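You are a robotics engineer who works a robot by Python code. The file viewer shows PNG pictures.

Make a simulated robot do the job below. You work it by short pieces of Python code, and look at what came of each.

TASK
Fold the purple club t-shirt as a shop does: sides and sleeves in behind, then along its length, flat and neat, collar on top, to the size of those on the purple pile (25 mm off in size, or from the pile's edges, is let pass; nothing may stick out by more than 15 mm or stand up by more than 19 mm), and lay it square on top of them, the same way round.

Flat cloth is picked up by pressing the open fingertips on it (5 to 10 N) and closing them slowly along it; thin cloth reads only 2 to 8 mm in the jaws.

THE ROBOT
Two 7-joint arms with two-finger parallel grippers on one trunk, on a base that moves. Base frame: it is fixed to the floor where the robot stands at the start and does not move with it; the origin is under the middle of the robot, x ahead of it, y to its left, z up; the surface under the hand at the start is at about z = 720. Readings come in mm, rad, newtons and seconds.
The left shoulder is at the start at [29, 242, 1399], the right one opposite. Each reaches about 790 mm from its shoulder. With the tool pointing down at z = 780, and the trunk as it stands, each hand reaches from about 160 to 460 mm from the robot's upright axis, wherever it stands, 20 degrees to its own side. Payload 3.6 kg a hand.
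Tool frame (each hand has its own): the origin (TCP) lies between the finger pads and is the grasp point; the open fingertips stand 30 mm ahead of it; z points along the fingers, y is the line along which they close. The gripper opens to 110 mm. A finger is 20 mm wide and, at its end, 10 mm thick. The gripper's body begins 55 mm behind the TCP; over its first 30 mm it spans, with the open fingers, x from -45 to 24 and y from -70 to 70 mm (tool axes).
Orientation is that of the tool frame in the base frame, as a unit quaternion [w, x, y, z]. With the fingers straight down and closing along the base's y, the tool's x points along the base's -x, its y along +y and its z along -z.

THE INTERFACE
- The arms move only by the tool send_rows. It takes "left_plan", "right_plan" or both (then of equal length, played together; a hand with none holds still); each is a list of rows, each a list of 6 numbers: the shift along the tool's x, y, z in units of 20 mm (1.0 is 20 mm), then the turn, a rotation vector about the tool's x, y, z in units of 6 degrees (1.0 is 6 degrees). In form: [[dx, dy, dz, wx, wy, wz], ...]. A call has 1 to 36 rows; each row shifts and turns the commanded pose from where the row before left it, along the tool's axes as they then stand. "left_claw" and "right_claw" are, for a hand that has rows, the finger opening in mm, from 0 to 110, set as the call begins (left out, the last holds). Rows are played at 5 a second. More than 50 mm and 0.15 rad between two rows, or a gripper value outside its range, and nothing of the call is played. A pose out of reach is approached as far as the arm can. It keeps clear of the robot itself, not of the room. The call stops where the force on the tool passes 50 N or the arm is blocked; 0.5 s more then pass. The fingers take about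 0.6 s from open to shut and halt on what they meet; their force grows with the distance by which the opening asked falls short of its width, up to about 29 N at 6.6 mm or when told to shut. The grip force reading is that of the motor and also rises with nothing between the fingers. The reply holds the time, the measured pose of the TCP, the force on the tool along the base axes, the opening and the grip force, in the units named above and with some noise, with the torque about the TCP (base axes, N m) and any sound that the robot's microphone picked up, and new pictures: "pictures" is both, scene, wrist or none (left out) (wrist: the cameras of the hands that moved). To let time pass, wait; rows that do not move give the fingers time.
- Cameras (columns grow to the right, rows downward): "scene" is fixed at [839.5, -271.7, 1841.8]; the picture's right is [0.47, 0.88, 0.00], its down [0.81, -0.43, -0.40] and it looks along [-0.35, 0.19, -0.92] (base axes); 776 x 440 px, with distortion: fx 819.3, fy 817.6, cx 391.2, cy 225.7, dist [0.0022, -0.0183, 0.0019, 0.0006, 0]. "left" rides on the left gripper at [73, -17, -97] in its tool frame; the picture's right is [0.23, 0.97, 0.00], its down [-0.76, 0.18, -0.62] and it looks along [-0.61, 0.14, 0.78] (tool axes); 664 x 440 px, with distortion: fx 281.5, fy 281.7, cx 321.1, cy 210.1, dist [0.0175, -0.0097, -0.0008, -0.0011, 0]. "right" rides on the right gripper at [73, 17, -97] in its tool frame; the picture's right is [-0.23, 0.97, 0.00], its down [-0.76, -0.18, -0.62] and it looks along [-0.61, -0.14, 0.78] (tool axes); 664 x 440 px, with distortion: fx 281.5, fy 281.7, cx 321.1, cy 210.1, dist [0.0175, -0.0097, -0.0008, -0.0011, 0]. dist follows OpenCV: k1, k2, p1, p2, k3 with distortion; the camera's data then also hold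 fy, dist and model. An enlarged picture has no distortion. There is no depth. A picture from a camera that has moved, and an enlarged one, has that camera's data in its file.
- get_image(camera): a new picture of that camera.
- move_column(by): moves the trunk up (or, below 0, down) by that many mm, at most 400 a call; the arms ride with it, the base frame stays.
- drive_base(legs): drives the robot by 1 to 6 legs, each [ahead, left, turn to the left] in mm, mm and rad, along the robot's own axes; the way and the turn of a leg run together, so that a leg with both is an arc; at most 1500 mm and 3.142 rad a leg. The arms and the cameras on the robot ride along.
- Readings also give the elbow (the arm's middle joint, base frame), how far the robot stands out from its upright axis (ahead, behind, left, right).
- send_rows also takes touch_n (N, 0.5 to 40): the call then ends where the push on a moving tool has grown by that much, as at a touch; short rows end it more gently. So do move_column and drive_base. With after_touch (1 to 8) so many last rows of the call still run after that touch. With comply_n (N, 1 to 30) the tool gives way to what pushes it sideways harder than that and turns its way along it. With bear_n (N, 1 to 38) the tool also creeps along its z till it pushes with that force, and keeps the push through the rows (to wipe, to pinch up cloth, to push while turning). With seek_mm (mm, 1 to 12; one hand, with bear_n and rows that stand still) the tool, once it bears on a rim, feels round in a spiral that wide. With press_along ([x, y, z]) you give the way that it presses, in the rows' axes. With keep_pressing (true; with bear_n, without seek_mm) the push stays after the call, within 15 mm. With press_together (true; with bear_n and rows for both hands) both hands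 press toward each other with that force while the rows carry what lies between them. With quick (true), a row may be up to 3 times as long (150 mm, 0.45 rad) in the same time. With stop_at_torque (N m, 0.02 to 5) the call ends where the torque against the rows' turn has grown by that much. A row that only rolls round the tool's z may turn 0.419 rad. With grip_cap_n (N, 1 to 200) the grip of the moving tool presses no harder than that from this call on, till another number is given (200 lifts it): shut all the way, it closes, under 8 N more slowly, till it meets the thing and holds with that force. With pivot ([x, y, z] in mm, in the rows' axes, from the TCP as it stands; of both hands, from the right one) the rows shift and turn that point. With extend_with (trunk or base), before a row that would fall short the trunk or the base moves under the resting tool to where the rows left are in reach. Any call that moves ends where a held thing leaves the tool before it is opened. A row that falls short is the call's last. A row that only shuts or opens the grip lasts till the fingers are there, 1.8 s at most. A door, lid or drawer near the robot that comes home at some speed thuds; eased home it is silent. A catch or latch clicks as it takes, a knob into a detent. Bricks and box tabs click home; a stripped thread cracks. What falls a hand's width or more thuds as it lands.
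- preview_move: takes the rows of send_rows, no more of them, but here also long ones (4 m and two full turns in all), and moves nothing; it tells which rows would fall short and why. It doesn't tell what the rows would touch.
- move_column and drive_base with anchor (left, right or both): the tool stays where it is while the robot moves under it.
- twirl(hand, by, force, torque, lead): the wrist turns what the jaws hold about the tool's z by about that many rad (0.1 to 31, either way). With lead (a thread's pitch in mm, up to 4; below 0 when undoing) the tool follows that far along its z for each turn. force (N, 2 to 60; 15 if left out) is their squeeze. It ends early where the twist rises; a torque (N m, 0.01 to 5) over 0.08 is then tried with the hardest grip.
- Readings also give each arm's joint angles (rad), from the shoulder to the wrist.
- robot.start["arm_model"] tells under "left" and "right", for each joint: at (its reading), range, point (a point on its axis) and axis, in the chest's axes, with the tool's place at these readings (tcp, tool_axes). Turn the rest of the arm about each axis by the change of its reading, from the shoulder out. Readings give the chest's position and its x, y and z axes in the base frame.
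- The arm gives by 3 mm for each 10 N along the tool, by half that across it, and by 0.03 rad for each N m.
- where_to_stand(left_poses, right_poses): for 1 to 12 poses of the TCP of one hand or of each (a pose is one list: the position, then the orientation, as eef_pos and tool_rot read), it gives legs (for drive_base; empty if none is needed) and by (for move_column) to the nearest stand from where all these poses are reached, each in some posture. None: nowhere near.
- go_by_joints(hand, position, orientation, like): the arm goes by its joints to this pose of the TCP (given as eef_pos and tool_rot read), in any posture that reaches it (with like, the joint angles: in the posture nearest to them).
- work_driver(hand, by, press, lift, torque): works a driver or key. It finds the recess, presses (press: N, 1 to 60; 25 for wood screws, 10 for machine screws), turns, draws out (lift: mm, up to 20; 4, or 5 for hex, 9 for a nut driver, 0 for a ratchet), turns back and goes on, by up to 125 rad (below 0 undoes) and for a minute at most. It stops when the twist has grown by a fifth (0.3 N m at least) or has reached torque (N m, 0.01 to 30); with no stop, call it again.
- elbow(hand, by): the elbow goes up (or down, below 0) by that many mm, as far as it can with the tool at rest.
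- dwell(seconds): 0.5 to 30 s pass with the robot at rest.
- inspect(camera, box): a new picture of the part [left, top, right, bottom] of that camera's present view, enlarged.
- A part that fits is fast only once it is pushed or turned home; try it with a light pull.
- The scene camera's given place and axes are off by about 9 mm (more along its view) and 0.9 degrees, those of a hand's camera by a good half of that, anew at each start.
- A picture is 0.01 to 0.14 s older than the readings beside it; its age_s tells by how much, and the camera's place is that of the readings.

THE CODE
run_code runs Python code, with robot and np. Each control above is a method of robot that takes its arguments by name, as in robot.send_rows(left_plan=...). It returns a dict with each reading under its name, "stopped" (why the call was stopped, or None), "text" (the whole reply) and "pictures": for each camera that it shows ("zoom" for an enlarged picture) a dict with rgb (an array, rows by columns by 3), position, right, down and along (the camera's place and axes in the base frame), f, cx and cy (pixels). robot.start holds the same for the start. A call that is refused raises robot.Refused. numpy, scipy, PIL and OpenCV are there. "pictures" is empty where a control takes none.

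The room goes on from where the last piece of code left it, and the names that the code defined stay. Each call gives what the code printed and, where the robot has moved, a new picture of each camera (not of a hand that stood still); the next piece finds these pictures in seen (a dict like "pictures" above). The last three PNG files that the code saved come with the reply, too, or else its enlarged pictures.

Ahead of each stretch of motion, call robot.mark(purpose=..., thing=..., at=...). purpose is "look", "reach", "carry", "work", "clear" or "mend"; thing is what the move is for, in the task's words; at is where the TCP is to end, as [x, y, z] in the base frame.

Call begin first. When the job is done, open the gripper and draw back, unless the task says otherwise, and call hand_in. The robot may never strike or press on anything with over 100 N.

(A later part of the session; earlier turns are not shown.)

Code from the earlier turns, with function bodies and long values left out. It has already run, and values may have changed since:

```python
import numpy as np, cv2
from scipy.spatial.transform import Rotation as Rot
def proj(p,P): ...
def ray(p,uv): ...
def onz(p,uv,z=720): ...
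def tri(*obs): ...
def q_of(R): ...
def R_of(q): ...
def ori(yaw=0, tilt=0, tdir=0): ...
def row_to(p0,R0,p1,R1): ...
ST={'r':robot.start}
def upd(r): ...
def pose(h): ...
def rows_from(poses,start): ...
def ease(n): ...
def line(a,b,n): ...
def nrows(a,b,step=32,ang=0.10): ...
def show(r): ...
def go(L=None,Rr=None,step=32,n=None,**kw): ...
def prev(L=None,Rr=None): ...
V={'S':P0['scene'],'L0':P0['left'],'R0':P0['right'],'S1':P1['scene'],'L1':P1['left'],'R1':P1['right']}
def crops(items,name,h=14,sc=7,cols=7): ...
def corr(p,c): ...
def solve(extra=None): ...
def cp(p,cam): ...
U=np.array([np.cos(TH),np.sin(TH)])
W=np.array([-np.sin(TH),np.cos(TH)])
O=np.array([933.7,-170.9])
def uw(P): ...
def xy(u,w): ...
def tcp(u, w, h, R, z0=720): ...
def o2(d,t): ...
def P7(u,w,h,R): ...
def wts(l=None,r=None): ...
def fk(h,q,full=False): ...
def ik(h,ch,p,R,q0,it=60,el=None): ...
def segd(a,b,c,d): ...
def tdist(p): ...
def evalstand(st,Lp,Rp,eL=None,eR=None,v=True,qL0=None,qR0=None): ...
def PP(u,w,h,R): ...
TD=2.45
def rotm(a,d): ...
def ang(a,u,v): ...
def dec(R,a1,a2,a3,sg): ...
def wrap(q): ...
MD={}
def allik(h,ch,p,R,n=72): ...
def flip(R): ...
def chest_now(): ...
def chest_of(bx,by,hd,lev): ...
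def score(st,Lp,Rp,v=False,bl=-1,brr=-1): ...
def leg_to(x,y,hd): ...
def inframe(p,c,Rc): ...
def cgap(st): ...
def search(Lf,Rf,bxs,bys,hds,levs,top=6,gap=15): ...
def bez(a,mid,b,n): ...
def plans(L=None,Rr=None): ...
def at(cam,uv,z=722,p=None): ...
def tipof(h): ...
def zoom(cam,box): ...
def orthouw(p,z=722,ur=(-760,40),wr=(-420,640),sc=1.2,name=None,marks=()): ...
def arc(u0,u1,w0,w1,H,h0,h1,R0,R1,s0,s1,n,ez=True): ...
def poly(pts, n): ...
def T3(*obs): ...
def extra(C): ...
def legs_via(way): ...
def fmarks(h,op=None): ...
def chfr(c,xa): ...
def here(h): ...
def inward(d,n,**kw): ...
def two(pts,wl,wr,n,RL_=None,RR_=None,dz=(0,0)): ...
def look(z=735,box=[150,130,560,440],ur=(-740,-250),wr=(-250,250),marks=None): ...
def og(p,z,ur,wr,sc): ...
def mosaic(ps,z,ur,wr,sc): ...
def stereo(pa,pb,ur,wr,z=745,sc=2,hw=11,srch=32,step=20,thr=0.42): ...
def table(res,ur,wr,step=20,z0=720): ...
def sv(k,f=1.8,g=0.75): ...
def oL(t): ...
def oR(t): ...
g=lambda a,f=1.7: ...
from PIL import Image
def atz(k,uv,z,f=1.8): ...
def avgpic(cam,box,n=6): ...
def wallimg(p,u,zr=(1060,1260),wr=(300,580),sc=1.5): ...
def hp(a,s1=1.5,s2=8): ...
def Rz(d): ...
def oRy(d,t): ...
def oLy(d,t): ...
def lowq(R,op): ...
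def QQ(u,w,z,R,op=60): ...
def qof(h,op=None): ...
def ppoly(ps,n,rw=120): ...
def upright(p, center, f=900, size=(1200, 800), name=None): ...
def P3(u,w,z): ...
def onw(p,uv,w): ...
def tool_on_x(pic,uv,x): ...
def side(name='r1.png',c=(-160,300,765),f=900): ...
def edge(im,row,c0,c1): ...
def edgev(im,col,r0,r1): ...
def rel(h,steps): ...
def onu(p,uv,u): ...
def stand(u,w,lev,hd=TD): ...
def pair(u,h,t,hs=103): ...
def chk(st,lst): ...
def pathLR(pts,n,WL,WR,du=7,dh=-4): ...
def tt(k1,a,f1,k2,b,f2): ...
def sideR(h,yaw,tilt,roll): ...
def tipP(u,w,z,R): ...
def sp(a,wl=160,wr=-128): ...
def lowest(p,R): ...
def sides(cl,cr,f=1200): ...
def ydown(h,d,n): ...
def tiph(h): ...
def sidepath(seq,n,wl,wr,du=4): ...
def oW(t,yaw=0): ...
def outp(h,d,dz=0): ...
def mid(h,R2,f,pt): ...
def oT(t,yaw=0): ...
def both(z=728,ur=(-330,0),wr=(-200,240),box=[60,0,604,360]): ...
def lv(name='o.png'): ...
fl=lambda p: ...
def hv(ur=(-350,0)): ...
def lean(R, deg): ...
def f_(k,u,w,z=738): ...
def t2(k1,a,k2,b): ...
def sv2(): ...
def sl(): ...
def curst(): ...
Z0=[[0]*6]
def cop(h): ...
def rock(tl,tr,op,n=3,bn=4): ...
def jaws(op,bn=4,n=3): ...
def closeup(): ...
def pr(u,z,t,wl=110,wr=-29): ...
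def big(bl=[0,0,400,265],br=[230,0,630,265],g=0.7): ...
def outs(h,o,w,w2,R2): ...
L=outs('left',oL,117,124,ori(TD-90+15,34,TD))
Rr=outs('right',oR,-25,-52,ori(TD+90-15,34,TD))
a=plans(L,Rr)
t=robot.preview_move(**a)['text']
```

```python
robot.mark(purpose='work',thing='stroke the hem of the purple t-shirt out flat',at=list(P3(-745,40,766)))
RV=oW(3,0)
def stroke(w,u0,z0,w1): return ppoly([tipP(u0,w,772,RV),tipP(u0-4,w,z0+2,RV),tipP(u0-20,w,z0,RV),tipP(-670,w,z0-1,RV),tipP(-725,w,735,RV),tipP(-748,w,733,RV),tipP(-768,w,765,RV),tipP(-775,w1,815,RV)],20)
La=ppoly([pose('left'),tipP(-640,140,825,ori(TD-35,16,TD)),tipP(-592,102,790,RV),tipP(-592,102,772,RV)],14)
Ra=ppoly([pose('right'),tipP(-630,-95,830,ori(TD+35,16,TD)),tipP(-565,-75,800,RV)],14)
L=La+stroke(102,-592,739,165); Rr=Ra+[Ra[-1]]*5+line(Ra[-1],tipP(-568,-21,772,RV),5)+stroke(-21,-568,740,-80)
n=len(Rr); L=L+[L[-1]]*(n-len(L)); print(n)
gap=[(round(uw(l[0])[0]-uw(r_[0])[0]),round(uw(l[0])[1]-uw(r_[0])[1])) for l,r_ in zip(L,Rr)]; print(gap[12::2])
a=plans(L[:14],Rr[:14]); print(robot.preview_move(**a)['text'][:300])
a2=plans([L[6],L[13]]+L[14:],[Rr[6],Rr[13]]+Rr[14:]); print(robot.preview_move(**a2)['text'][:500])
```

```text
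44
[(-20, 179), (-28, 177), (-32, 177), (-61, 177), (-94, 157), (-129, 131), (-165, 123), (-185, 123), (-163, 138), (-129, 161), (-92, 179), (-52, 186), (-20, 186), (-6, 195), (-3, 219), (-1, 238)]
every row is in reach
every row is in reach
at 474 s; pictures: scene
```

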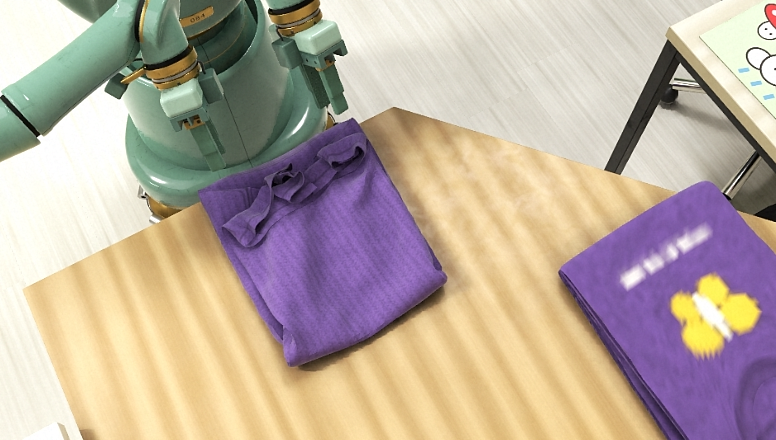

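```python
r=upd(robot.send_rows(**plans(L[:14],Rr[:14]),left_claw=60,right_claw=62)); print(r['stopped'],tiph('left'),tiph('right'))
r=upd(robot.send_rows(**plans(L[14:],Rr[14:]))); print(r['stopped'],tiph('left'),tiph('right'))
def top(z=738,name='o.png',ur=(-790,-350),wr=(-160,220),box=[170,70,490,400]):
    zs=avgpic('scene',box,3); zs['rgb']=zs['rgb'].astype(np.uint8); V['s']=zs; orthouw(zs,z=z,ur=ur,wr=wr,sc=2.4,name=name)
top(); big([0,0,664,440],[0,0,664,440])
```

```text
None [-592.2  102.5  772. ] [-565.4  -75.7  799.9]
None [-774.9  164.8  815.9] [-774.8  -79.5  815. ]
at 483 s; pictures: scene, right, left, o.png, l1.png, r1.png
```

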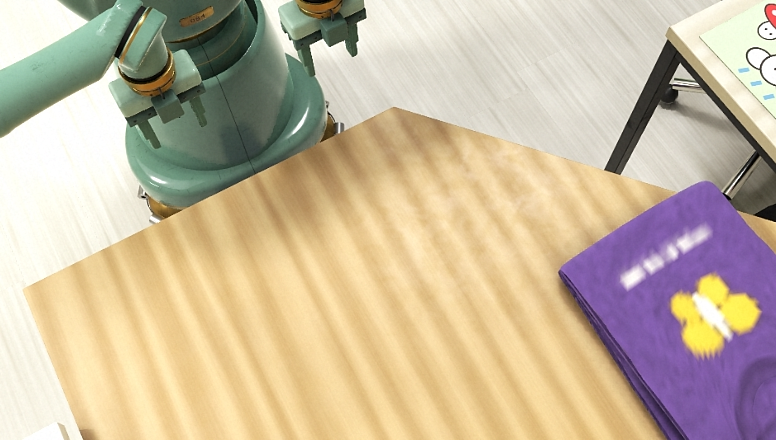

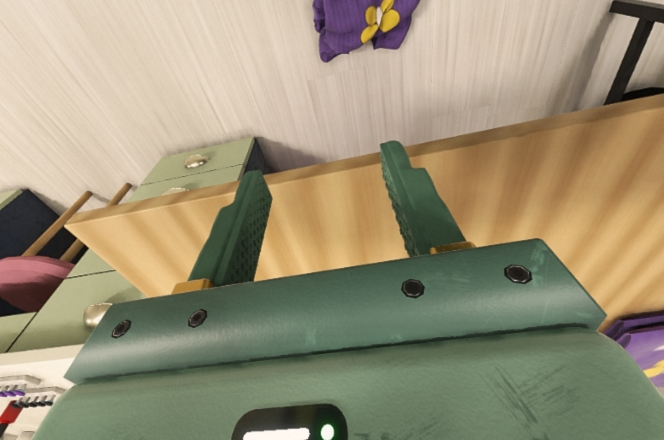

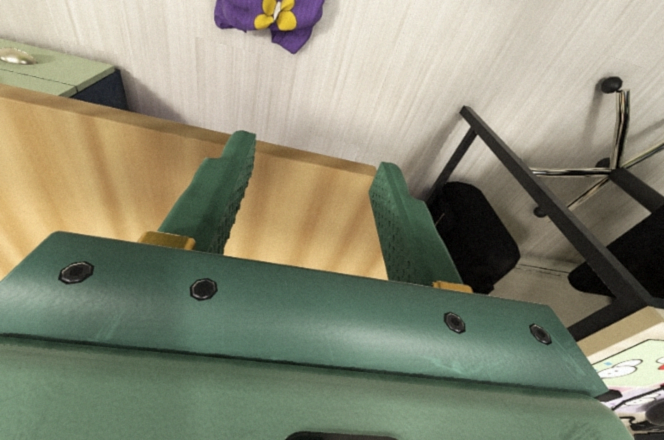

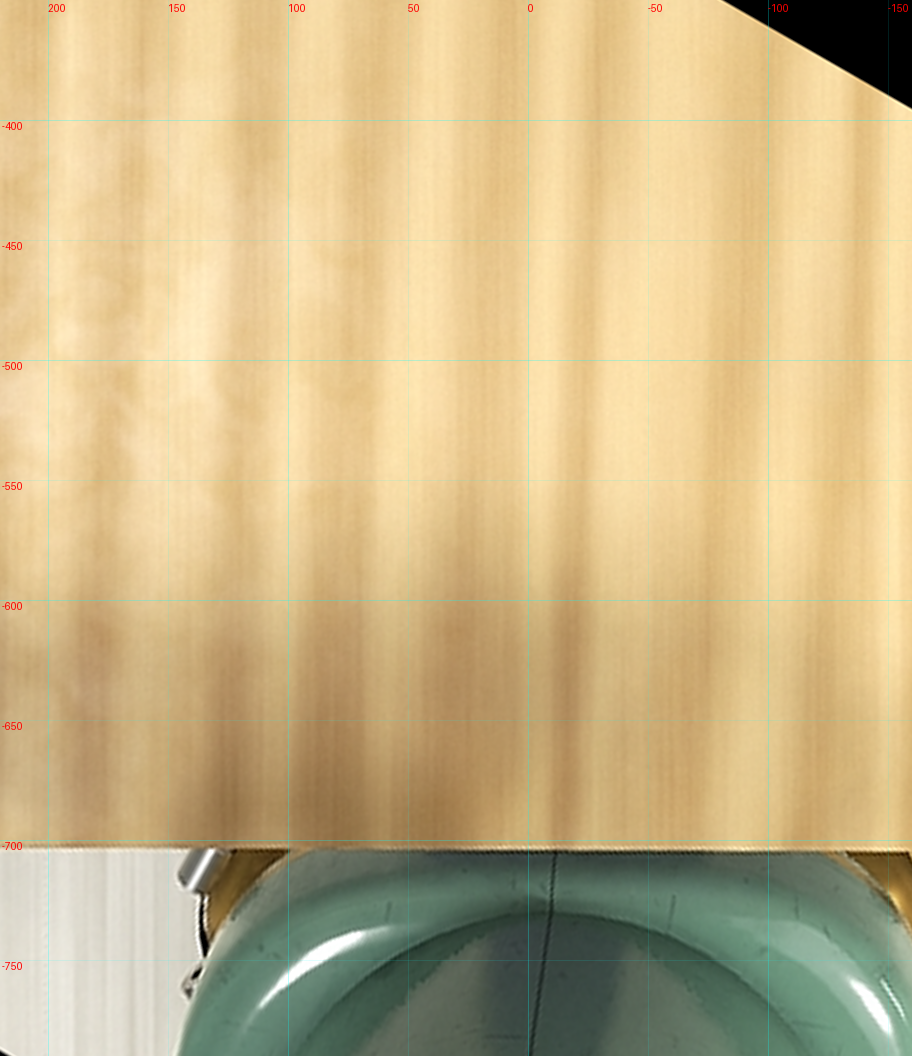

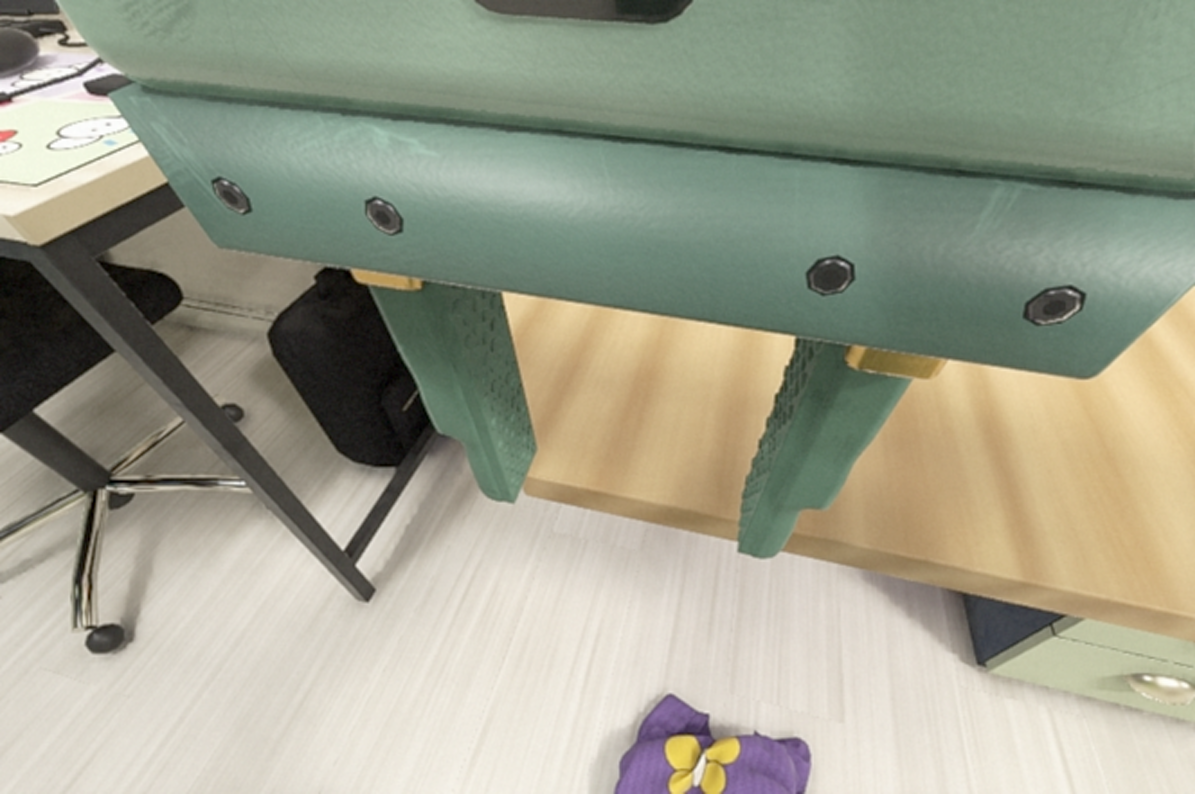

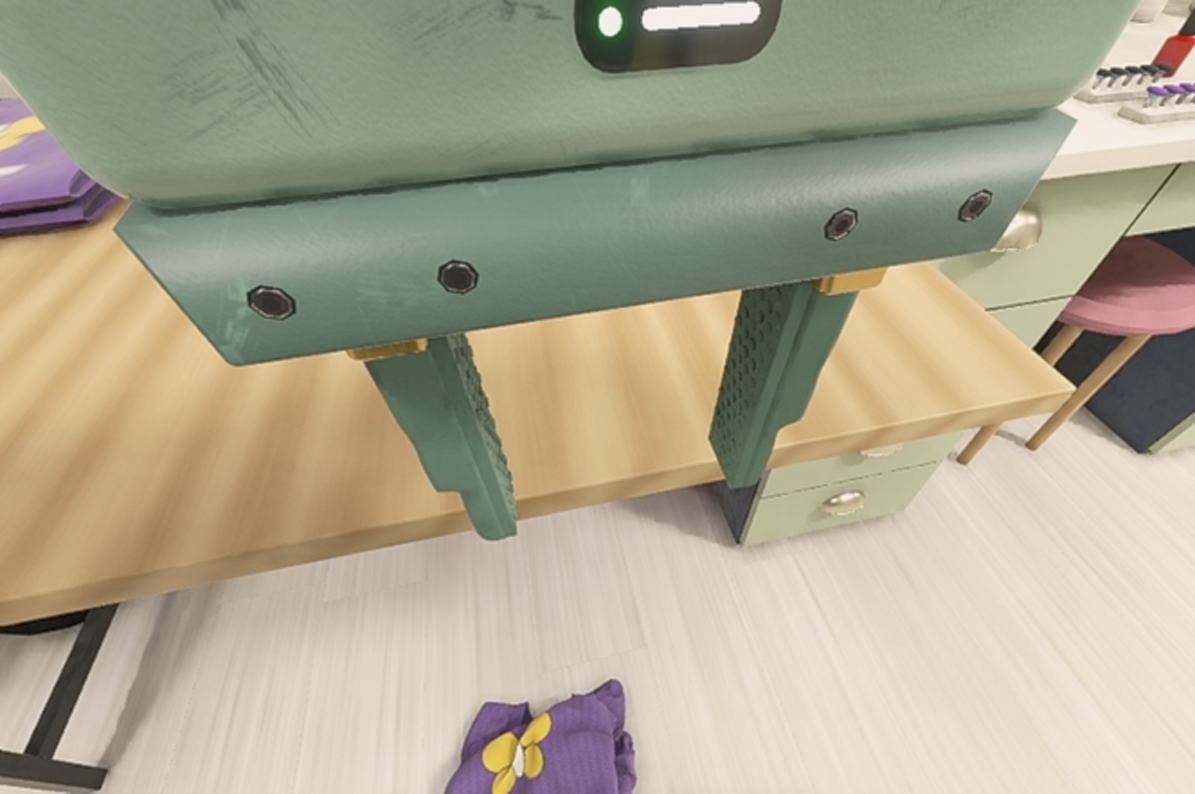

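```python
show(ST['r'])
V['l1']=avgpic('left',[200,0,340,93],5); V['r1']=avgpic('right',[295,0,435,93],5)
for k in ('l1','r1'): V[k]['rgb']=V[k]['rgb'].astype(np.uint8); sv(k,1.8,0.7)
for z in (30,50,70,90,110,130):
    R_=oW(0,0); p=P3(-800,60,z); q=Rot.from_matrix(R_).as_quat(); q=[q[3],*q[:3]]
    print(z,robot.where_to_stand(left_poses=[[*map(float,p),*map(float,q)]])['text'][:200])
```

```text
t 483.4 stopped: None
left [150.8 -39.5 845.9] z [ 0.06  0.   -1.  ] y [-0.04  1.    0.  ] F [0.2, 0.5, -0.2] open 60.5 grip 0.0 elbow [121.8, 247.9, 1007.9] q [1.817, 0.67, -1.447, 2.335, 2.215, -2.058, 2.34]
right [ 161.5 -283.7  845. ] z [ 0.05  0.01 -1.  ] y [-0.04  1.    0.  ] F [0.3, -0.1, -0.4] open 61.8 grip 0.1 elbow [166.1, -574.0, 1040.1] q [1.953, 0.66, -1.592, 2.334, 2.164, -1.881, 2.283]
base [-249.4, -188.2, 0.056] chest [-137.2, -179.5, 1031.4] [0.9462, 0.0489, -0.3198] travel [-145.0, 618.0] out [470.0, 320.0, 480.0, 470.0]
["left joints allow a turn about the tool's z of: [5.76, -1.396]", "right joints allow a turn about the tool's z of: [1.396, -5.934]"]
30 legs: None
by: None
50 legs: None
by: None
70 legs: None
by: None
90 legs: None
by: None
110 legs: None
by: None
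130 legs: None
by: None
at 483 s; pictures: scene, l1.png, r1.png
```

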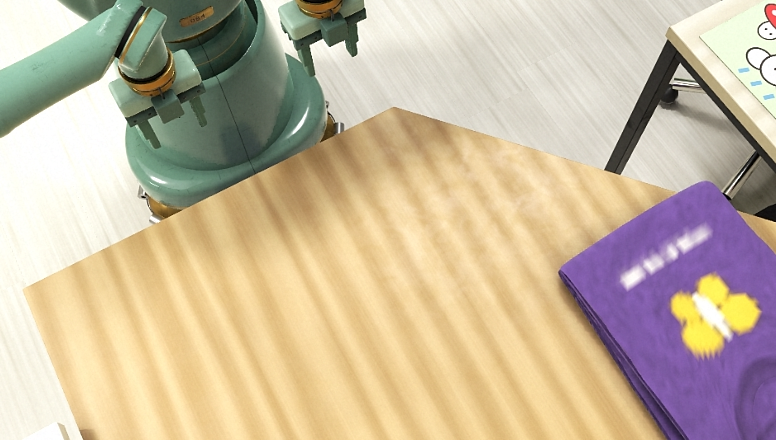

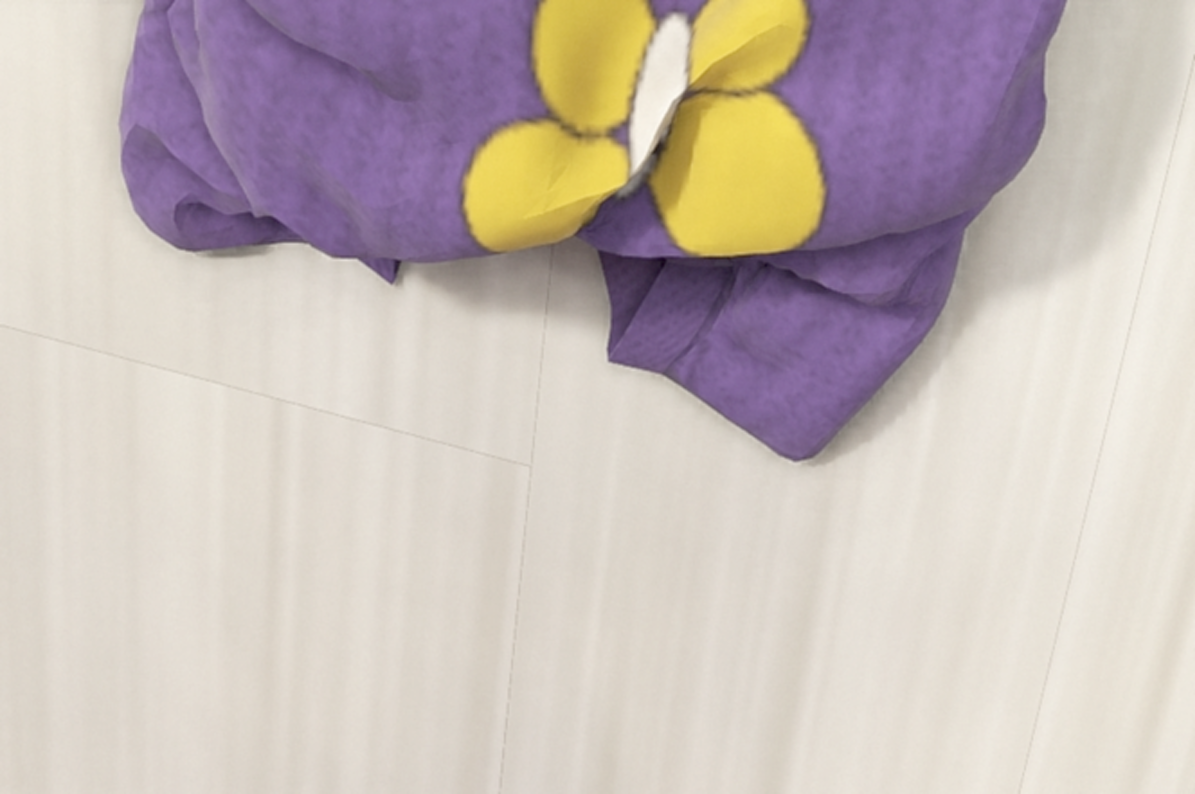

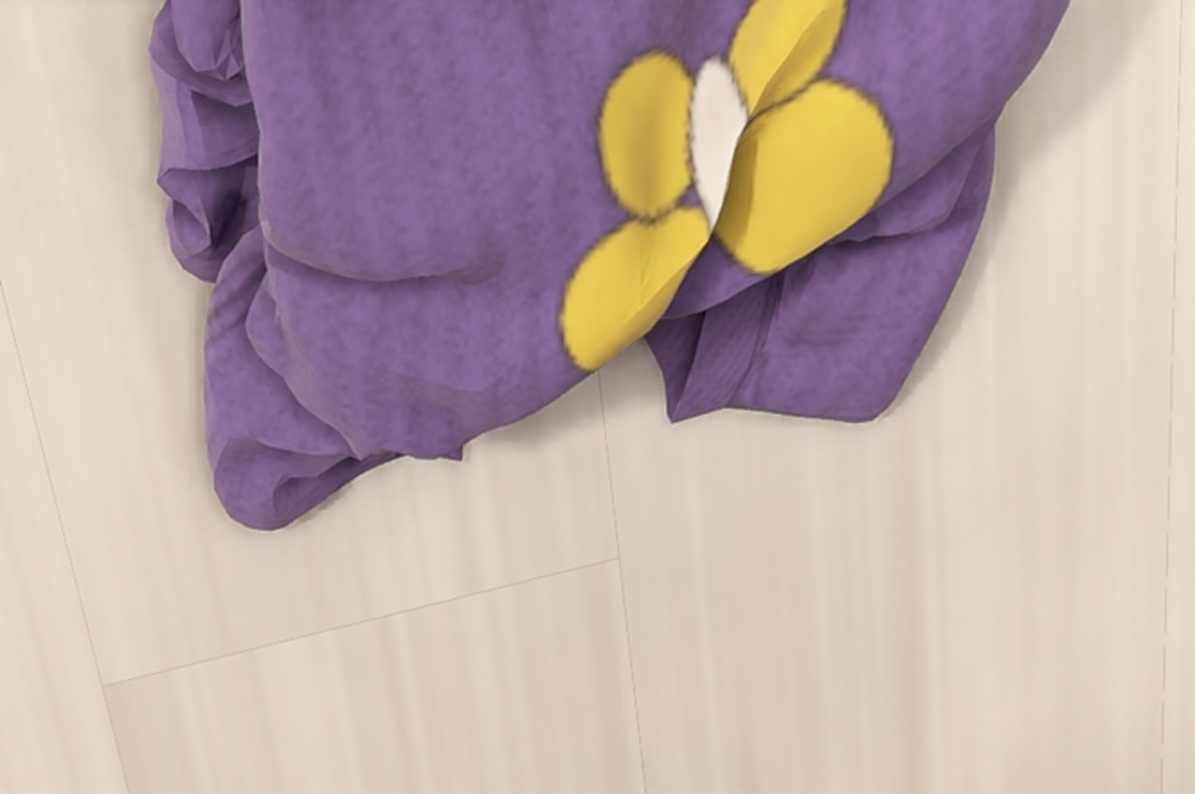

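```python
for nm,a_,b_ in [('floor joint',(531,466),(619,559)),('collar tip L',(609,360),(672,421)),('shoulder L',(803,460),(872,421)),('collar tip R',(392,284),(462,460)),('body top',(675,14),(712,58)),('wing notch',(688,93),(747,122)),('wing notch2',(626,135),(700,208)),('wing left',(463,195),(561,315)),('wing right',(825,185),(892,160)),('wrinkle',(410,95),(500,262))]:
    print(nm,tt('l1',a_,1.8,'r1',b_,1.8))
m=MD['left']; print(m['P'].round(1),m['D'][[0,-1]])
for z in (150,180,210,240,270,300,350):
    R_=oW(0,0); p=P3(-800,60,z); q=Rot.from_matrix(R_).as_quat(); q=[q[3],*q[:3]]
    print(z,robot.where_to_stand(left_poses=[[*map(float,p),*map(float,q)]])['text'][:200].replace('\n',' '))
print(robot.start['text'][:1500])
```

```text
floor joint ([-599.4, 33.0, 28.6], [[-0.7, 5.0], [-0.5, -4.9]])
collar tip L ([-638.3, 55.2, 32.2], [[-0.7, 4.6], [-0.4, -4.4]])
shoulder L ([-621.8, 122.0, 25.8], [[-1.1, 5.8], [-0.3, -5.9]])
collar tip R ([-643.4, -15.3, 32.7], [[-0.5, 4.8], [-0.6, -4.5]])
body top ([-742.7, 69.1, 91.0], [[-0.7, 4.8], [-0.3, -4.6]])
wing notch ([-726.5, 76.1, 99.9], [[-0.7, 4.9], [-0.3, -4.8]])
wing notch2 ([-711.0, 60.3, 103.0], [[-1.5, 8.9], [-0.5, -8.8]])
wing left ([-689.4, 16.4, 103.4], [[0.1, -0.0], [0.0, 0.1]])
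wing right ([-710.1, 117.5, 96.3], [[-2.6, 11.7], [-0.1, -12.1]])
wrinkle ([-709.3, 0.4, 107.2], [[-0.2, 3.1], [-0.3, -2.8]])
[[ 1.950e+01  1.737e+02  2.000e-01]
 [ 1.950e+01  2.418e+02  2.000e-01]
 [ 1.070e+02  2.696e+02 -1.760e+01]
 [ 3.184e+02  3.073e+02 -6.720e+01]
 [ 3.639e+02  2.275e+02 -9.750e+01]
 [ 4.019e+02  4.260e+01 -1.494e+02]
 [ 4.032e+02  4.230e+01 -2.044e+02]] [602.79904099 217.92168857]
150 legs: None by: None
180 legs: [[150.0, -225.0, 0.0]] by: -100.0
210 legs: [[150.0, -150.0, 0.0]] by: -100.0
240 legs: [[150.0, -150.0, 0.0]] by: -100.0
270 legs: [[75.0, -150.0, 0.0]] by: -100.0
300 legs: [[75.0, -75.0, 0.0]] by: -100.0
350 legs: [] by: -100.0
t: 0.0
left_eef_pos: [407.5, 41.6, 1049.9]
left_tool_rot: [-0.001, 0.003, 1.0, -0.002]
left_wrist_force: [0.0, 0.0, 0.0]
left_ft_torque: [0.0, 0.0, 0.0]
left_opening: 110.1
left_grip_force: 0.1
left_joint angles: [1.37, 0.302, -1.794, 1.62, 1.785, -1.538, 1.817]
left_elbow: [326.1, 306.8, 1323.9]
right_eef_pos: [360.3, -311.6, 964.5]
right_tool_rot: [-0.002, 0.002, 1.0, -0.001]
right_wrist_force: [0.0, 0.0, 0.0]
right_ft_torque: [0.0, 0.0, 0.0]
right_opening: 110.1
right_grip_force: 0.0
right_joint angles: [0.147, -0.11, 0.323, 1.805, 2.068, 2.414, 1.868]
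right_elbow: [93.8, -217.1, 1094.0]
trunk travel left (down, up): [-513.0, 250.0]
robot x, y, heading: [-0.1, -2.2, 0.001]
stands out: [460.0, 270.0, 370.0, 380.0]
chest position: [9.2, -0.2, 1399.2]
chest axes: [[0.9997, 0.0, -0.0243], [0.0, 1.0, 0.0], [0.0243, 0.0, 0.9997]]
at 483 s; pictures: scene
```

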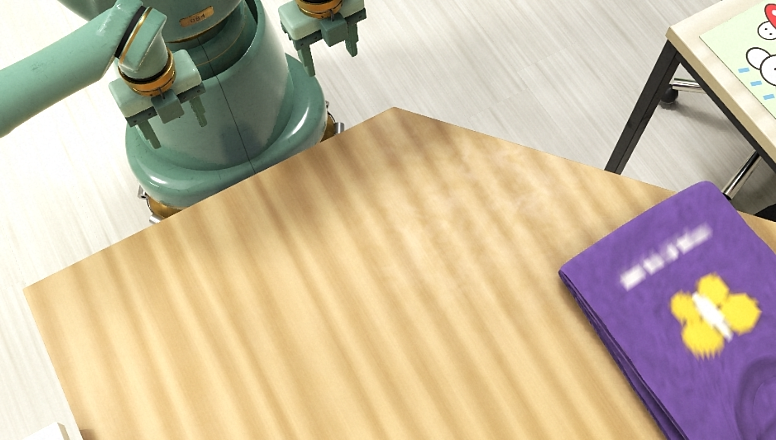

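```python
robot.mark(purpose='look',thing='purple t-shirt on the floor',at=list(P3(-840,60,800)))
L=line(pose('left'),tipP(-850,190,770,oW(-20,0)),8); Rr=line(pose('right'),tipP(-850,-90,770,oW(-20,0)),8)
a=plans(L,Rr); t=robot.preview_move(**a)['text']; print(t[:400])
if 'every row is in reach' in t:
    r=upd(robot.send_rows(**a)); print(r['stopped'],tiph('left'),tiph('right'))
```

```text
every row is in reach
None [-849.8  189.3  770.1] [-849.7  -90.1  769.6]
at 485 s; pictures: scene, right, left
```

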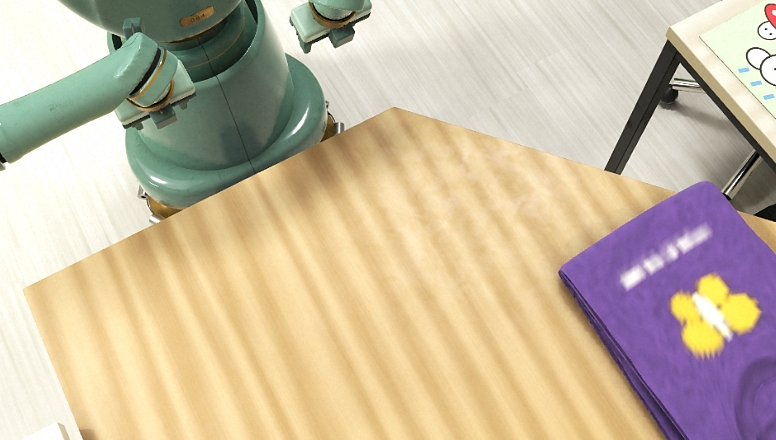

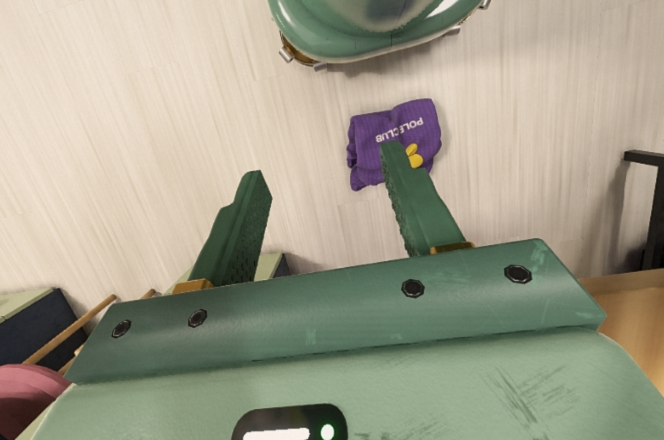

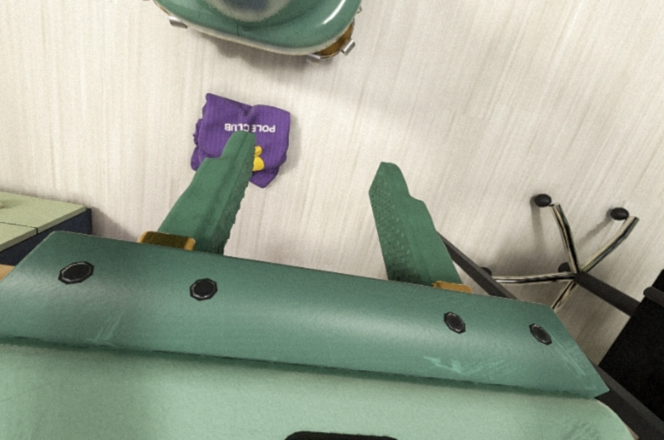

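```python
r=upd(robot.send_rows(left_plan=Z0*3,right_plan=Z0*3,left_claw=4,right_claw=4))
V['lf']=avgpic('left',[165,75,345,194],6); V['rf']=avgpic('right',[305,85,485,204],6)
for k in ('lf','rf'): V[k]['rgb']=V[k]['rgb'].astype(np.uint8); sv(k,1.8,0.7)
V['lw']=zoom('left',[0,0,664,440]); V['rw']=zoom('right',[0,0,664,440])
A_=orthouw(V['lw'],z=0,ur=(-1200,-300),wr=(-450,600),sc=0.7); B_=orthouw(V['rw'],z=0,ur=(-1200,-300),wr=(-450,600),sc=0.7); Image.fromarray(np.hstack([A_,B_])).save('o.png')
```

```text
at 488 s; pictures: scene, right, left, lf.png, rf.png, o.png
```

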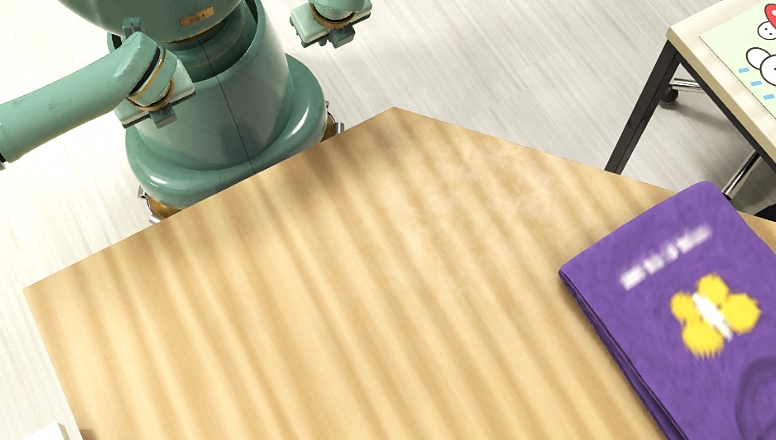

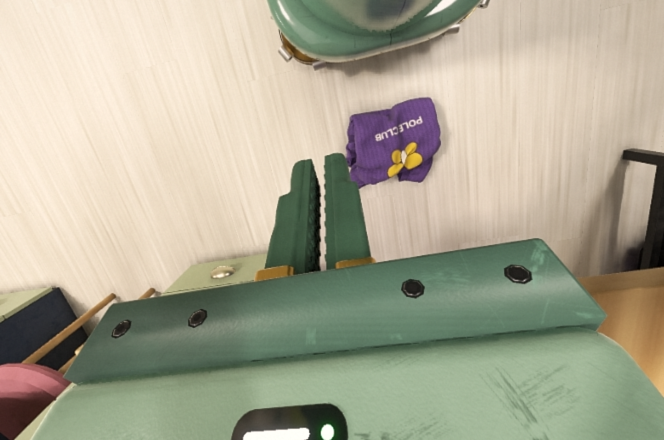

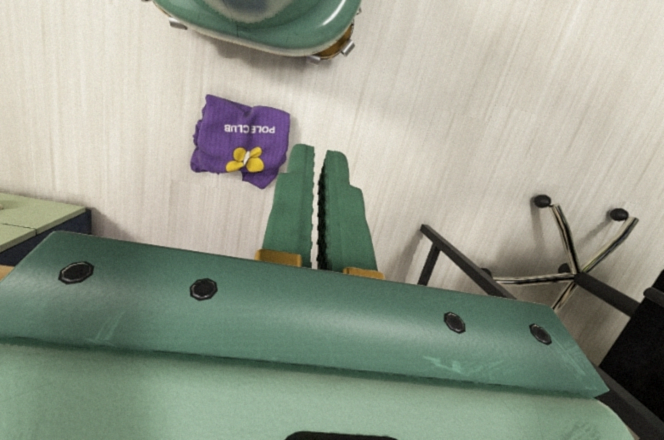

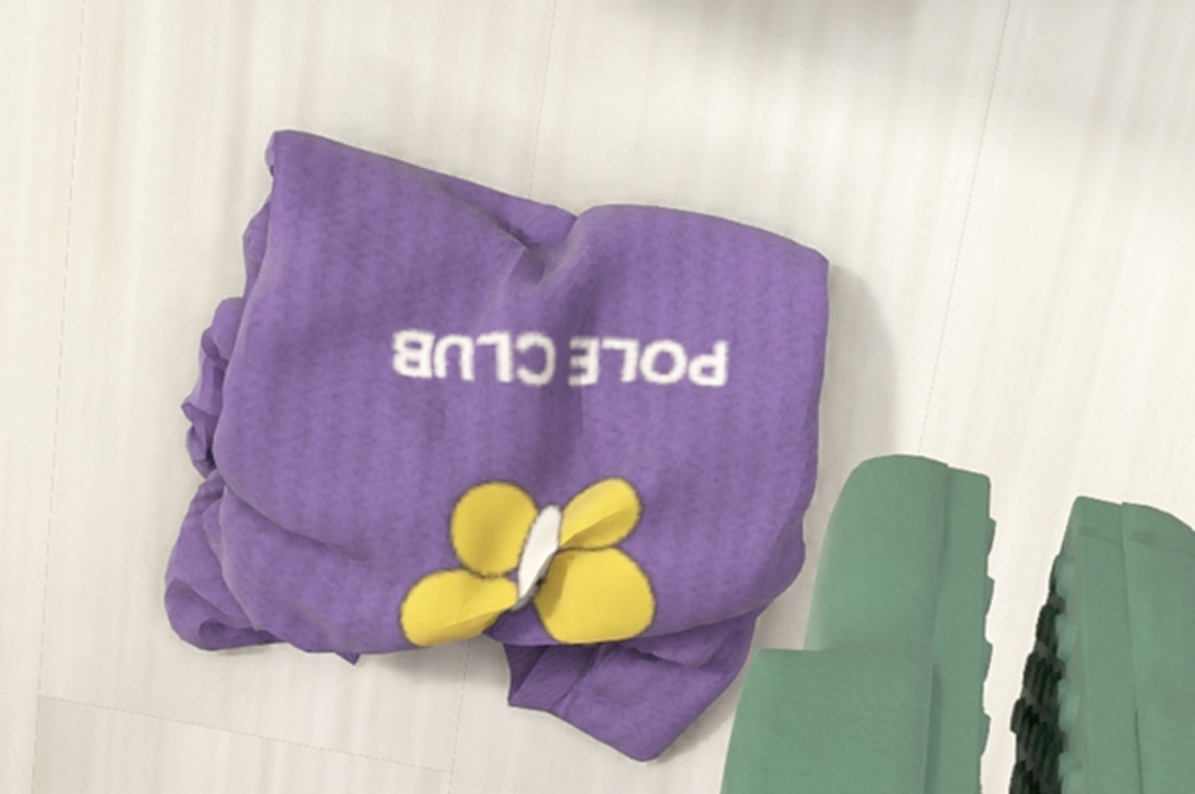

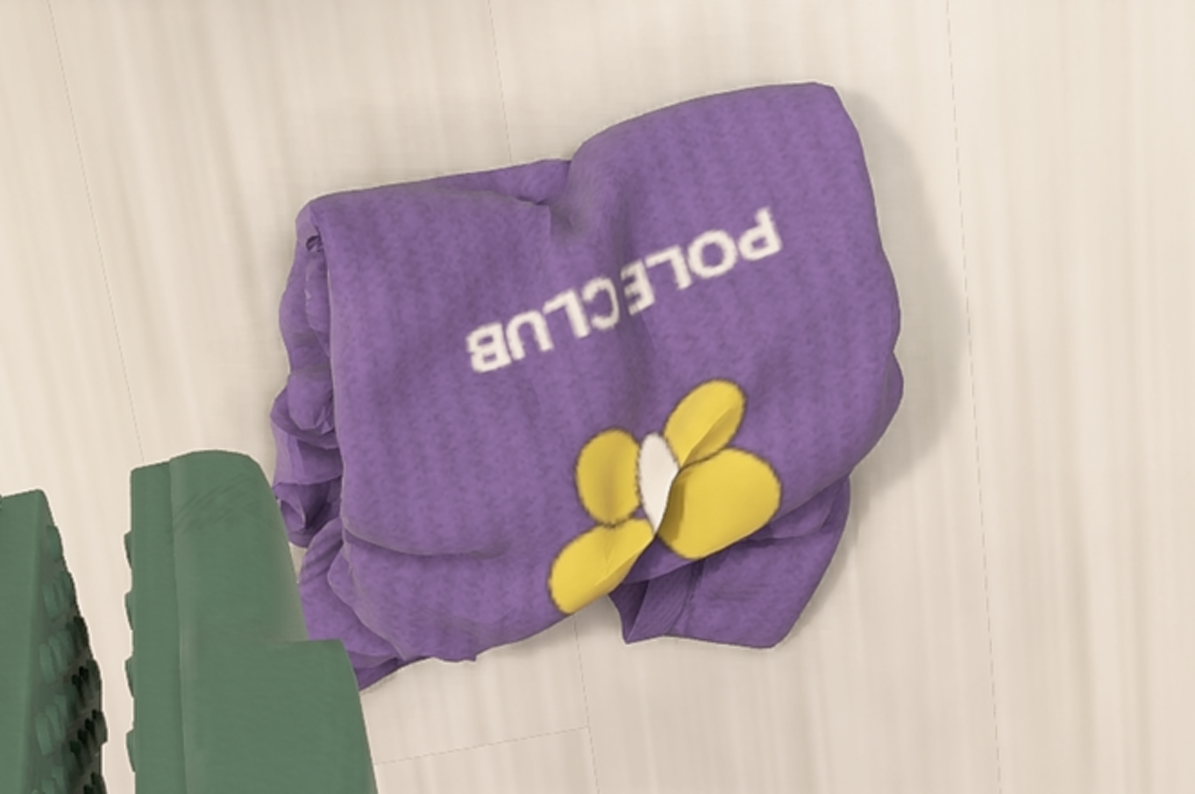

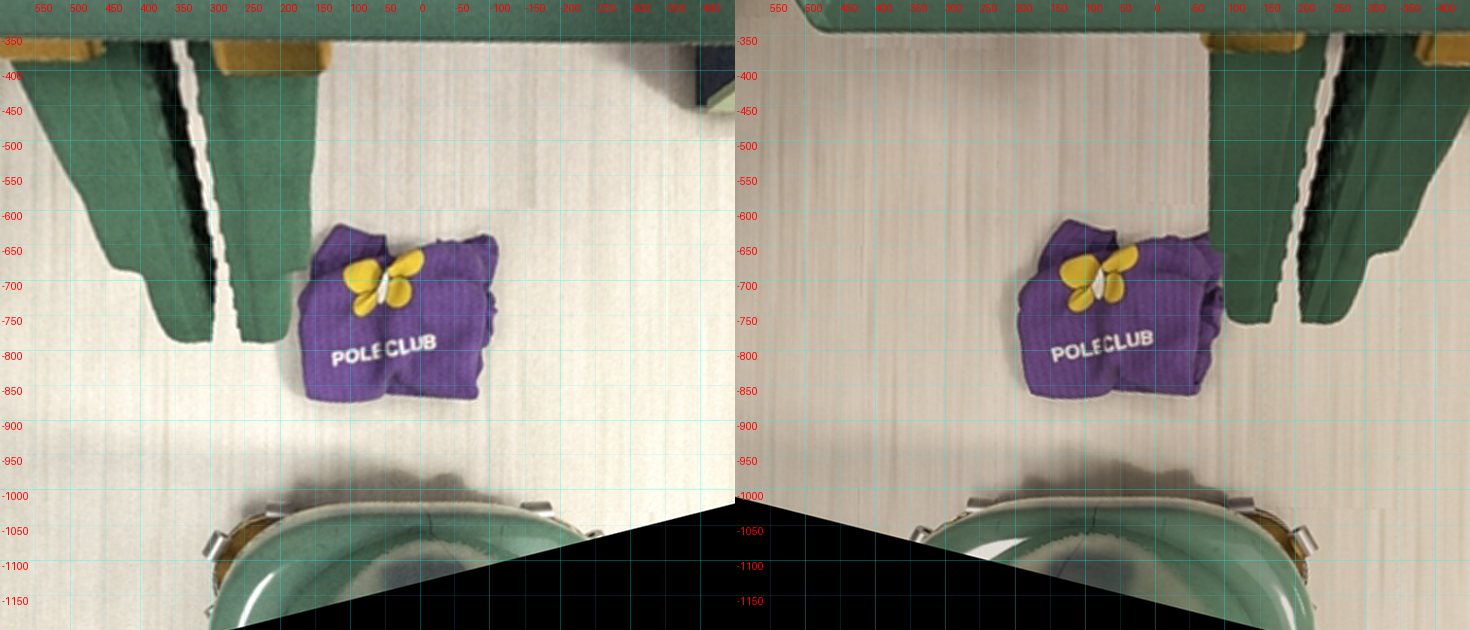

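```python
F=[('floor joint',(452,773),(589,728)),('collar tip L',(509,706),(626,642)),('shoulder L',(647,761),(772,647)),('collar tip R',(357,664),(475,660)),('body top',(551,507),(654,433)),('wing notch',(561,547),(681,465)),('B top',(397,333),(468,333)),('B bot',(393,372),(476,372)),('P top',(724,342),(768,208)),('P bot',(724,385),(778,252)),('E',(570,382),(633,312)),('notch',(577,217),(571,161)),('fold R',(277,132),(312,199)),('fold L',(828,263),(832,88)),('pleat',(527,248),(548,207)),('wing l',(402,612),(550,580)),('wrinkle',(362,553),(505,548))]
for nm,a_,b_ in F: print(nm,tt('lf',a_,1.8,'rf',b_,1.8))
def densemap(k1,k2,ur,wr,zs,step=15,hw=10,sc=2,du=0):
    us=np.arange(ur[1],ur[0],-1/sc); ws=np.arange(wr[1],wr[0],-1/sc); A,B=np.meshgrid(us,ws,indexing='ij'); C_=[]
    def g(k,z,d):
        XY=O+(A.reshape(-1,1)+d)*U+B.reshape(-1,1)*W; uv=proj(V[k],np.c_[XY,np.full(len(XY),z)]).astype(np.float32)
        im=cv2.remap(V[k]['rgb'].astype(np.float32).mean(2),uv[:,0].reshape(A.shape),uv[:,1].reshape(A.shape),cv2.INTER_LINEAR); im=np.log(im+5)
        return cv2.GaussianBlur(im,(0,0),1.2)-cv2.GaussianBlur(im,(0,0),8)
    bl=lambda x:cv2.GaussianBlur(x,(0,0),hw*sc*0.6)
    for z in zs:
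        a=g(k1,z,0); b=g(k2,z,du); C_.append(bl(a*b)/np.sqrt(bl(a*a)*bl(b*b)+1e-12))
    C_=np.array(C_); return us,ws,np.array(zs)[C_.argmax(0)],C_.max(0)
```

```text
floor joint ([-597.8, 31.7, 21.8], [[-0.8, 3.8], [-0.5, -3.7]])
collar tip L ([-637.0, 54.2, 25.1], [[-0.6, 3.0], [-0.4, -2.9]])
shoulder L ([-621.4, 120.8, 23.6], [[-0.8, 3.9], [-0.5, -3.9]])
collar tip R ([-642.1, -16.8, 22.1], [[-0.7, 3.6], [-0.4, -3.4]])
body top ([-742.4, 68.9, 87.6], [[-0.6, 3.1], [-0.3, -3.1]])
wing notch ([-728.4, 76.4, 97.6], [[-0.6, 3.1], [-0.3, -3.0]])
B top ([-799.8, -1.4, 86.1], [[-0.5, 2.9], [-0.3, -2.8]])
B bot ([-783.8, -0.8, 88.5], [[-0.6, 3.5], [-0.4, -3.4]])
P top ([-823.0, 128.2, 75.5], [[-0.7, 3.6], [-0.2, -3.7]])
P bot ([-805.0, 130.9, 73.2], [[-0.9, 4.3], [-0.3, -4.4]])
E ([-793.6, 68.4, 78.3], [[-0.7, 3.8], [-0.3, -3.8]])
notch ([-858.5, 57.1, 40.9], [[-0.7, 4.0], [-0.3, -4.0]])
fold R ([-866.6, -55.8, 82.5], [[-0.3, 2.2], [-0.3, -2.1]])
fold L ([-863.4, 164.9, 50.8], [[-0.7, 3.5], [-0.1, -3.7]])
pleat ([-842.5, 41.8, 63.2], [[-0.6, 3.7], [-0.3, -3.6]])
wing l ([-689.3, 15.6, 98.0], [[-0.2, 1.5], [-0.2, -1.4]])
wrinkle ([-710.3, -1.7, 104.9], [[-0.7, 3.8], [-0.4, -3.6]])
at 488 s; pictures: none, as the robot has not moved
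```

```python
best_=None
for du in (2,3,4,5):
    us,ws,Hm,Cm=densemap('lf','rf',(-900,-590),(-130,200),np.arange(10,135,2.0),du=du)
    print(du,Cm[100:450,100:500].mean().round(3))
    if best_ is None or Cm[100:450,100:500].mean()>best_[0]: best_=(Cm[100:450,100:500].mean(),Hm,Cm)
Hm,Cm=best_[1:]
print('u\\w  '+''.join('%5d'%w for w in range(180,-121,-20)))
for u in range(-610,-891,-20):
    print('%5d'%u+''.join(('%5.0f'%(Hm[int((-590-u)*2),int((200-w)*2)]-21) if Cm[int((-590-u)*2),int((200-w)*2)]>0.4 else '    .') for w in range(180,-121,-20)))
orthouw(V['lf'],z=85,ur=(-900,-590),wr=(-130,200),sc=3,name='o.png');
```

```text
2 0.489
3 0.547
4 0.664
5 0.792
u\w    180  160  140  120  100   80   60   40   20    0  -20  -40  -60  -80 -100 -120
 -610    .    .    .    .    .    .    .    .   -3    1    1   -1    .  -11    .    .
 -630    .    .    .   11   -9   -9    5    3    1    1    3    3    1    .    .    .
 -650    .   21   17   19   13   11    7    3   77   91   63   31   11   99    .    .
 -670    .   15   21   29   41   55    .    .   73    3   63   45   43   39    .    .
 -690    .   15   41   61   65   63   75   75   77   75   65   65   43   37    .    .
 -710    .   37   61   67   67   73   73   79   81   75   65   65   57   39   21    .
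 -730   49   49   67   69   69   77   65   81   83   85   83   79    .   29    .    .
 -750   49   55   67   71   71   61   61   79   79   77   79   81   73    .    .    .
 -770   57   61   69   71   71   57   67   73   71   73   75   79   75   33   95    .
 -790   55   57   67   67   59   53   65   71   67   65   67   73   69    .   17    .
 -810   51   53   53   53   49   49   63   71   65   65   73   75    .    9    5    1
 -830   49   51   49   49   47   45   59   57   55   63   69   71   17   13    3    1
 -850   45   43   41   37   37   41   21   35   47   55   59   61    .    .    1    1
 -870   11   27   23   31   29   21   19   13    9    7    7   51   47    .    1    1
 -890    .    5    5    5   11    9    5    3    3    3    1    3    3    3    1    1
at 488 s; pictures: o.png
```

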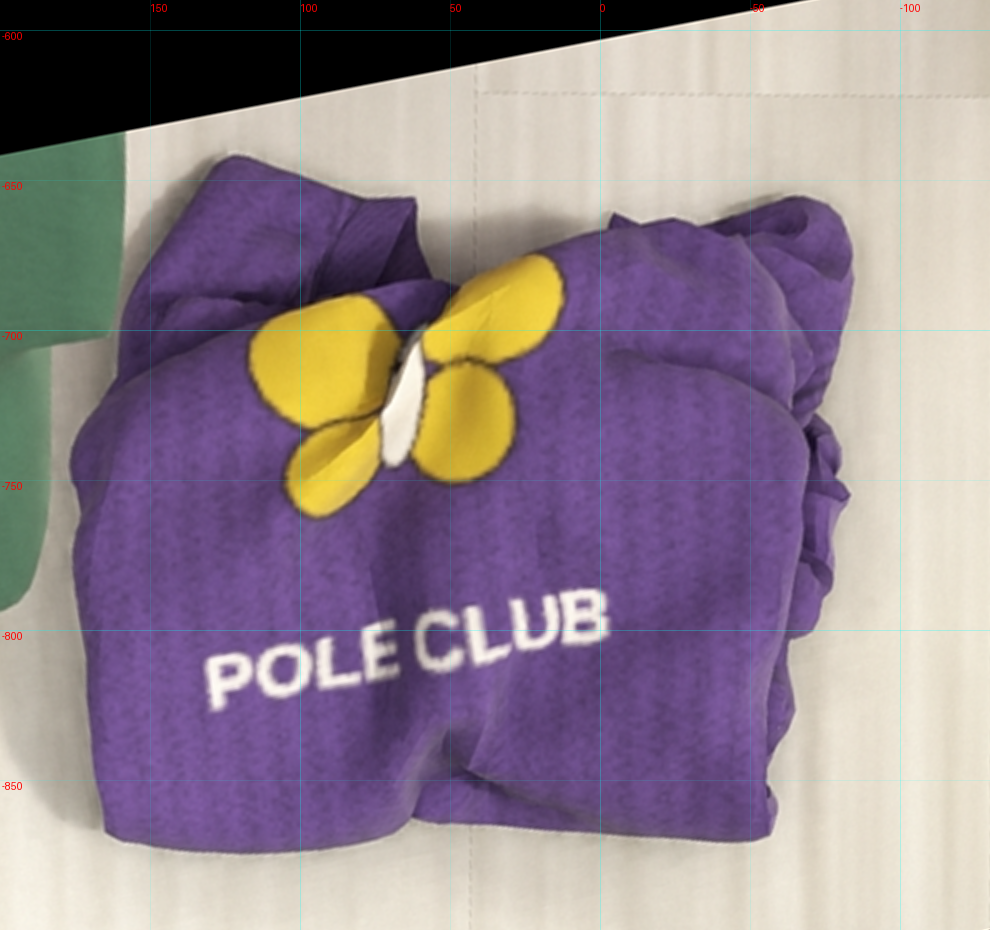

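```python
A_=orthouw(V['lw'],z=0,ur=(-1300,0),wr=(-1200,1200),sc=0.55); B_=orthouw(V['rw'],z=0,ur=(-1300,0),wr=(-1200,1200),sc=0.55); Image.fromarray(np.vstack([A_,B_])).save('o.png')
def stand_for(T,th,ah,rt,lev):
    c,s=np.cos(np.radians(th)),np.sin(np.radians(th)); return stand(T[0]-ah*c-rt*s,T[1]-ah*s+rt*c,lev,TD+th)
T=(-760,-18)
st2=stand_for(T,45,250,278,-513); print(uw(np.array(st2[:2])))
ch=chest_of(*st2); S=ch[0]+ch[1]@MD['right']['P'][1]; print('shoulder',uw(S),S[2])
for yaw in (0,180):
  for z in (250,150,100,70,62,58,55):
    tp=P3(*T,z); d=tp-S; d/=np.linalg.norm(d); R_=oW(0,yaw); R_=Rot.align_vectors([d],[R_[:,2]])[0].as_matrix()@R_
    p=tp-30*R_[:,2]; k=allik('right',ch,p,R_)
    if k is None: print(yaw,z,None); continue
    mg=k['mg'].copy(); mg[:,3]=9; i=np.argsort(-mg.min(1))[:1]
    print(yaw,z,round(k['D']),len(k['q']),k['q'][i].round(2),uw(k['E'][i]).round(),k['E'][i][:,2].round())
print(ST['r']['right_joint angles'],ST['r']['right_elbow'])
```

```text
[-1133.35238047     1.79898987]
shoulder [-825.69237156  -32.35641924] 876.9423670380771
0 250 411 60 [[-0.08  0.68 -0.62  1.84  0.31 -1.13  1.97]] [[-781. -247.]] [653.]
0 150 510 35 [[ 0.18  0.55 -0.85  1.32  0.21 -0.8   1.96]] [[-772. -185.]] [608.]
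0 100 560 50 [[ 0.38  0.46 -1.09  0.95  0.15 -0.58  2.08]] [[-762. -132.]] [587.]
0 70 590 55 [[ 0.5   0.33 -1.31  0.61  0.09 -0.37  2.2 ]] [[-769.  -81.]] [573.]
0 62 598 56 [[ 0.54  0.26 -1.4   0.46  0.07 -0.27  2.26]] [[-778.  -59.]] [568.]
0 58 602 56 [[ 0.57  0.2  -1.49  0.32  0.05 -0.19  2.33]] [[-788.  -41.]] [566.]
0 55 None
180 250 411 66 [[ 0.29  0.89 -1.16  1.84  0.31 -1.13 -0.73]] [[-691. -217.]] [663.]
180 150 510 39 [[ 0.53  0.68 -1.47  1.32  0.21 -0.8  -0.66]] [[-697. -149.]] [616.]
180 100 560 50 [[ 0.59  0.5  -1.58  0.95  0.15 -0.58 -0.63]] [[-721. -105.]] [591.]
180 70 590 55 [[ 0.58  0.34 -1.58  0.61  0.09 -0.37 -0.68]] [[-756.  -71.]] [574.]
180 62 598 56 [[ 0.58  0.26 -1.58  0.46  0.07 -0.27 -0.71]] [[-773.  -55.]] [569.]
180 58 602 56 [[ 0.58  0.2  -1.58  0.32  0.05 -0.19 -0.73]] [[-787.  -40.]] [566.]
180 55 None
[1.791, 0.689, -1.644, 2.295, 2.337, -1.826, 2.175] [159.9, -581.9, 997.2]
at 488 s; pictures: o.png
```

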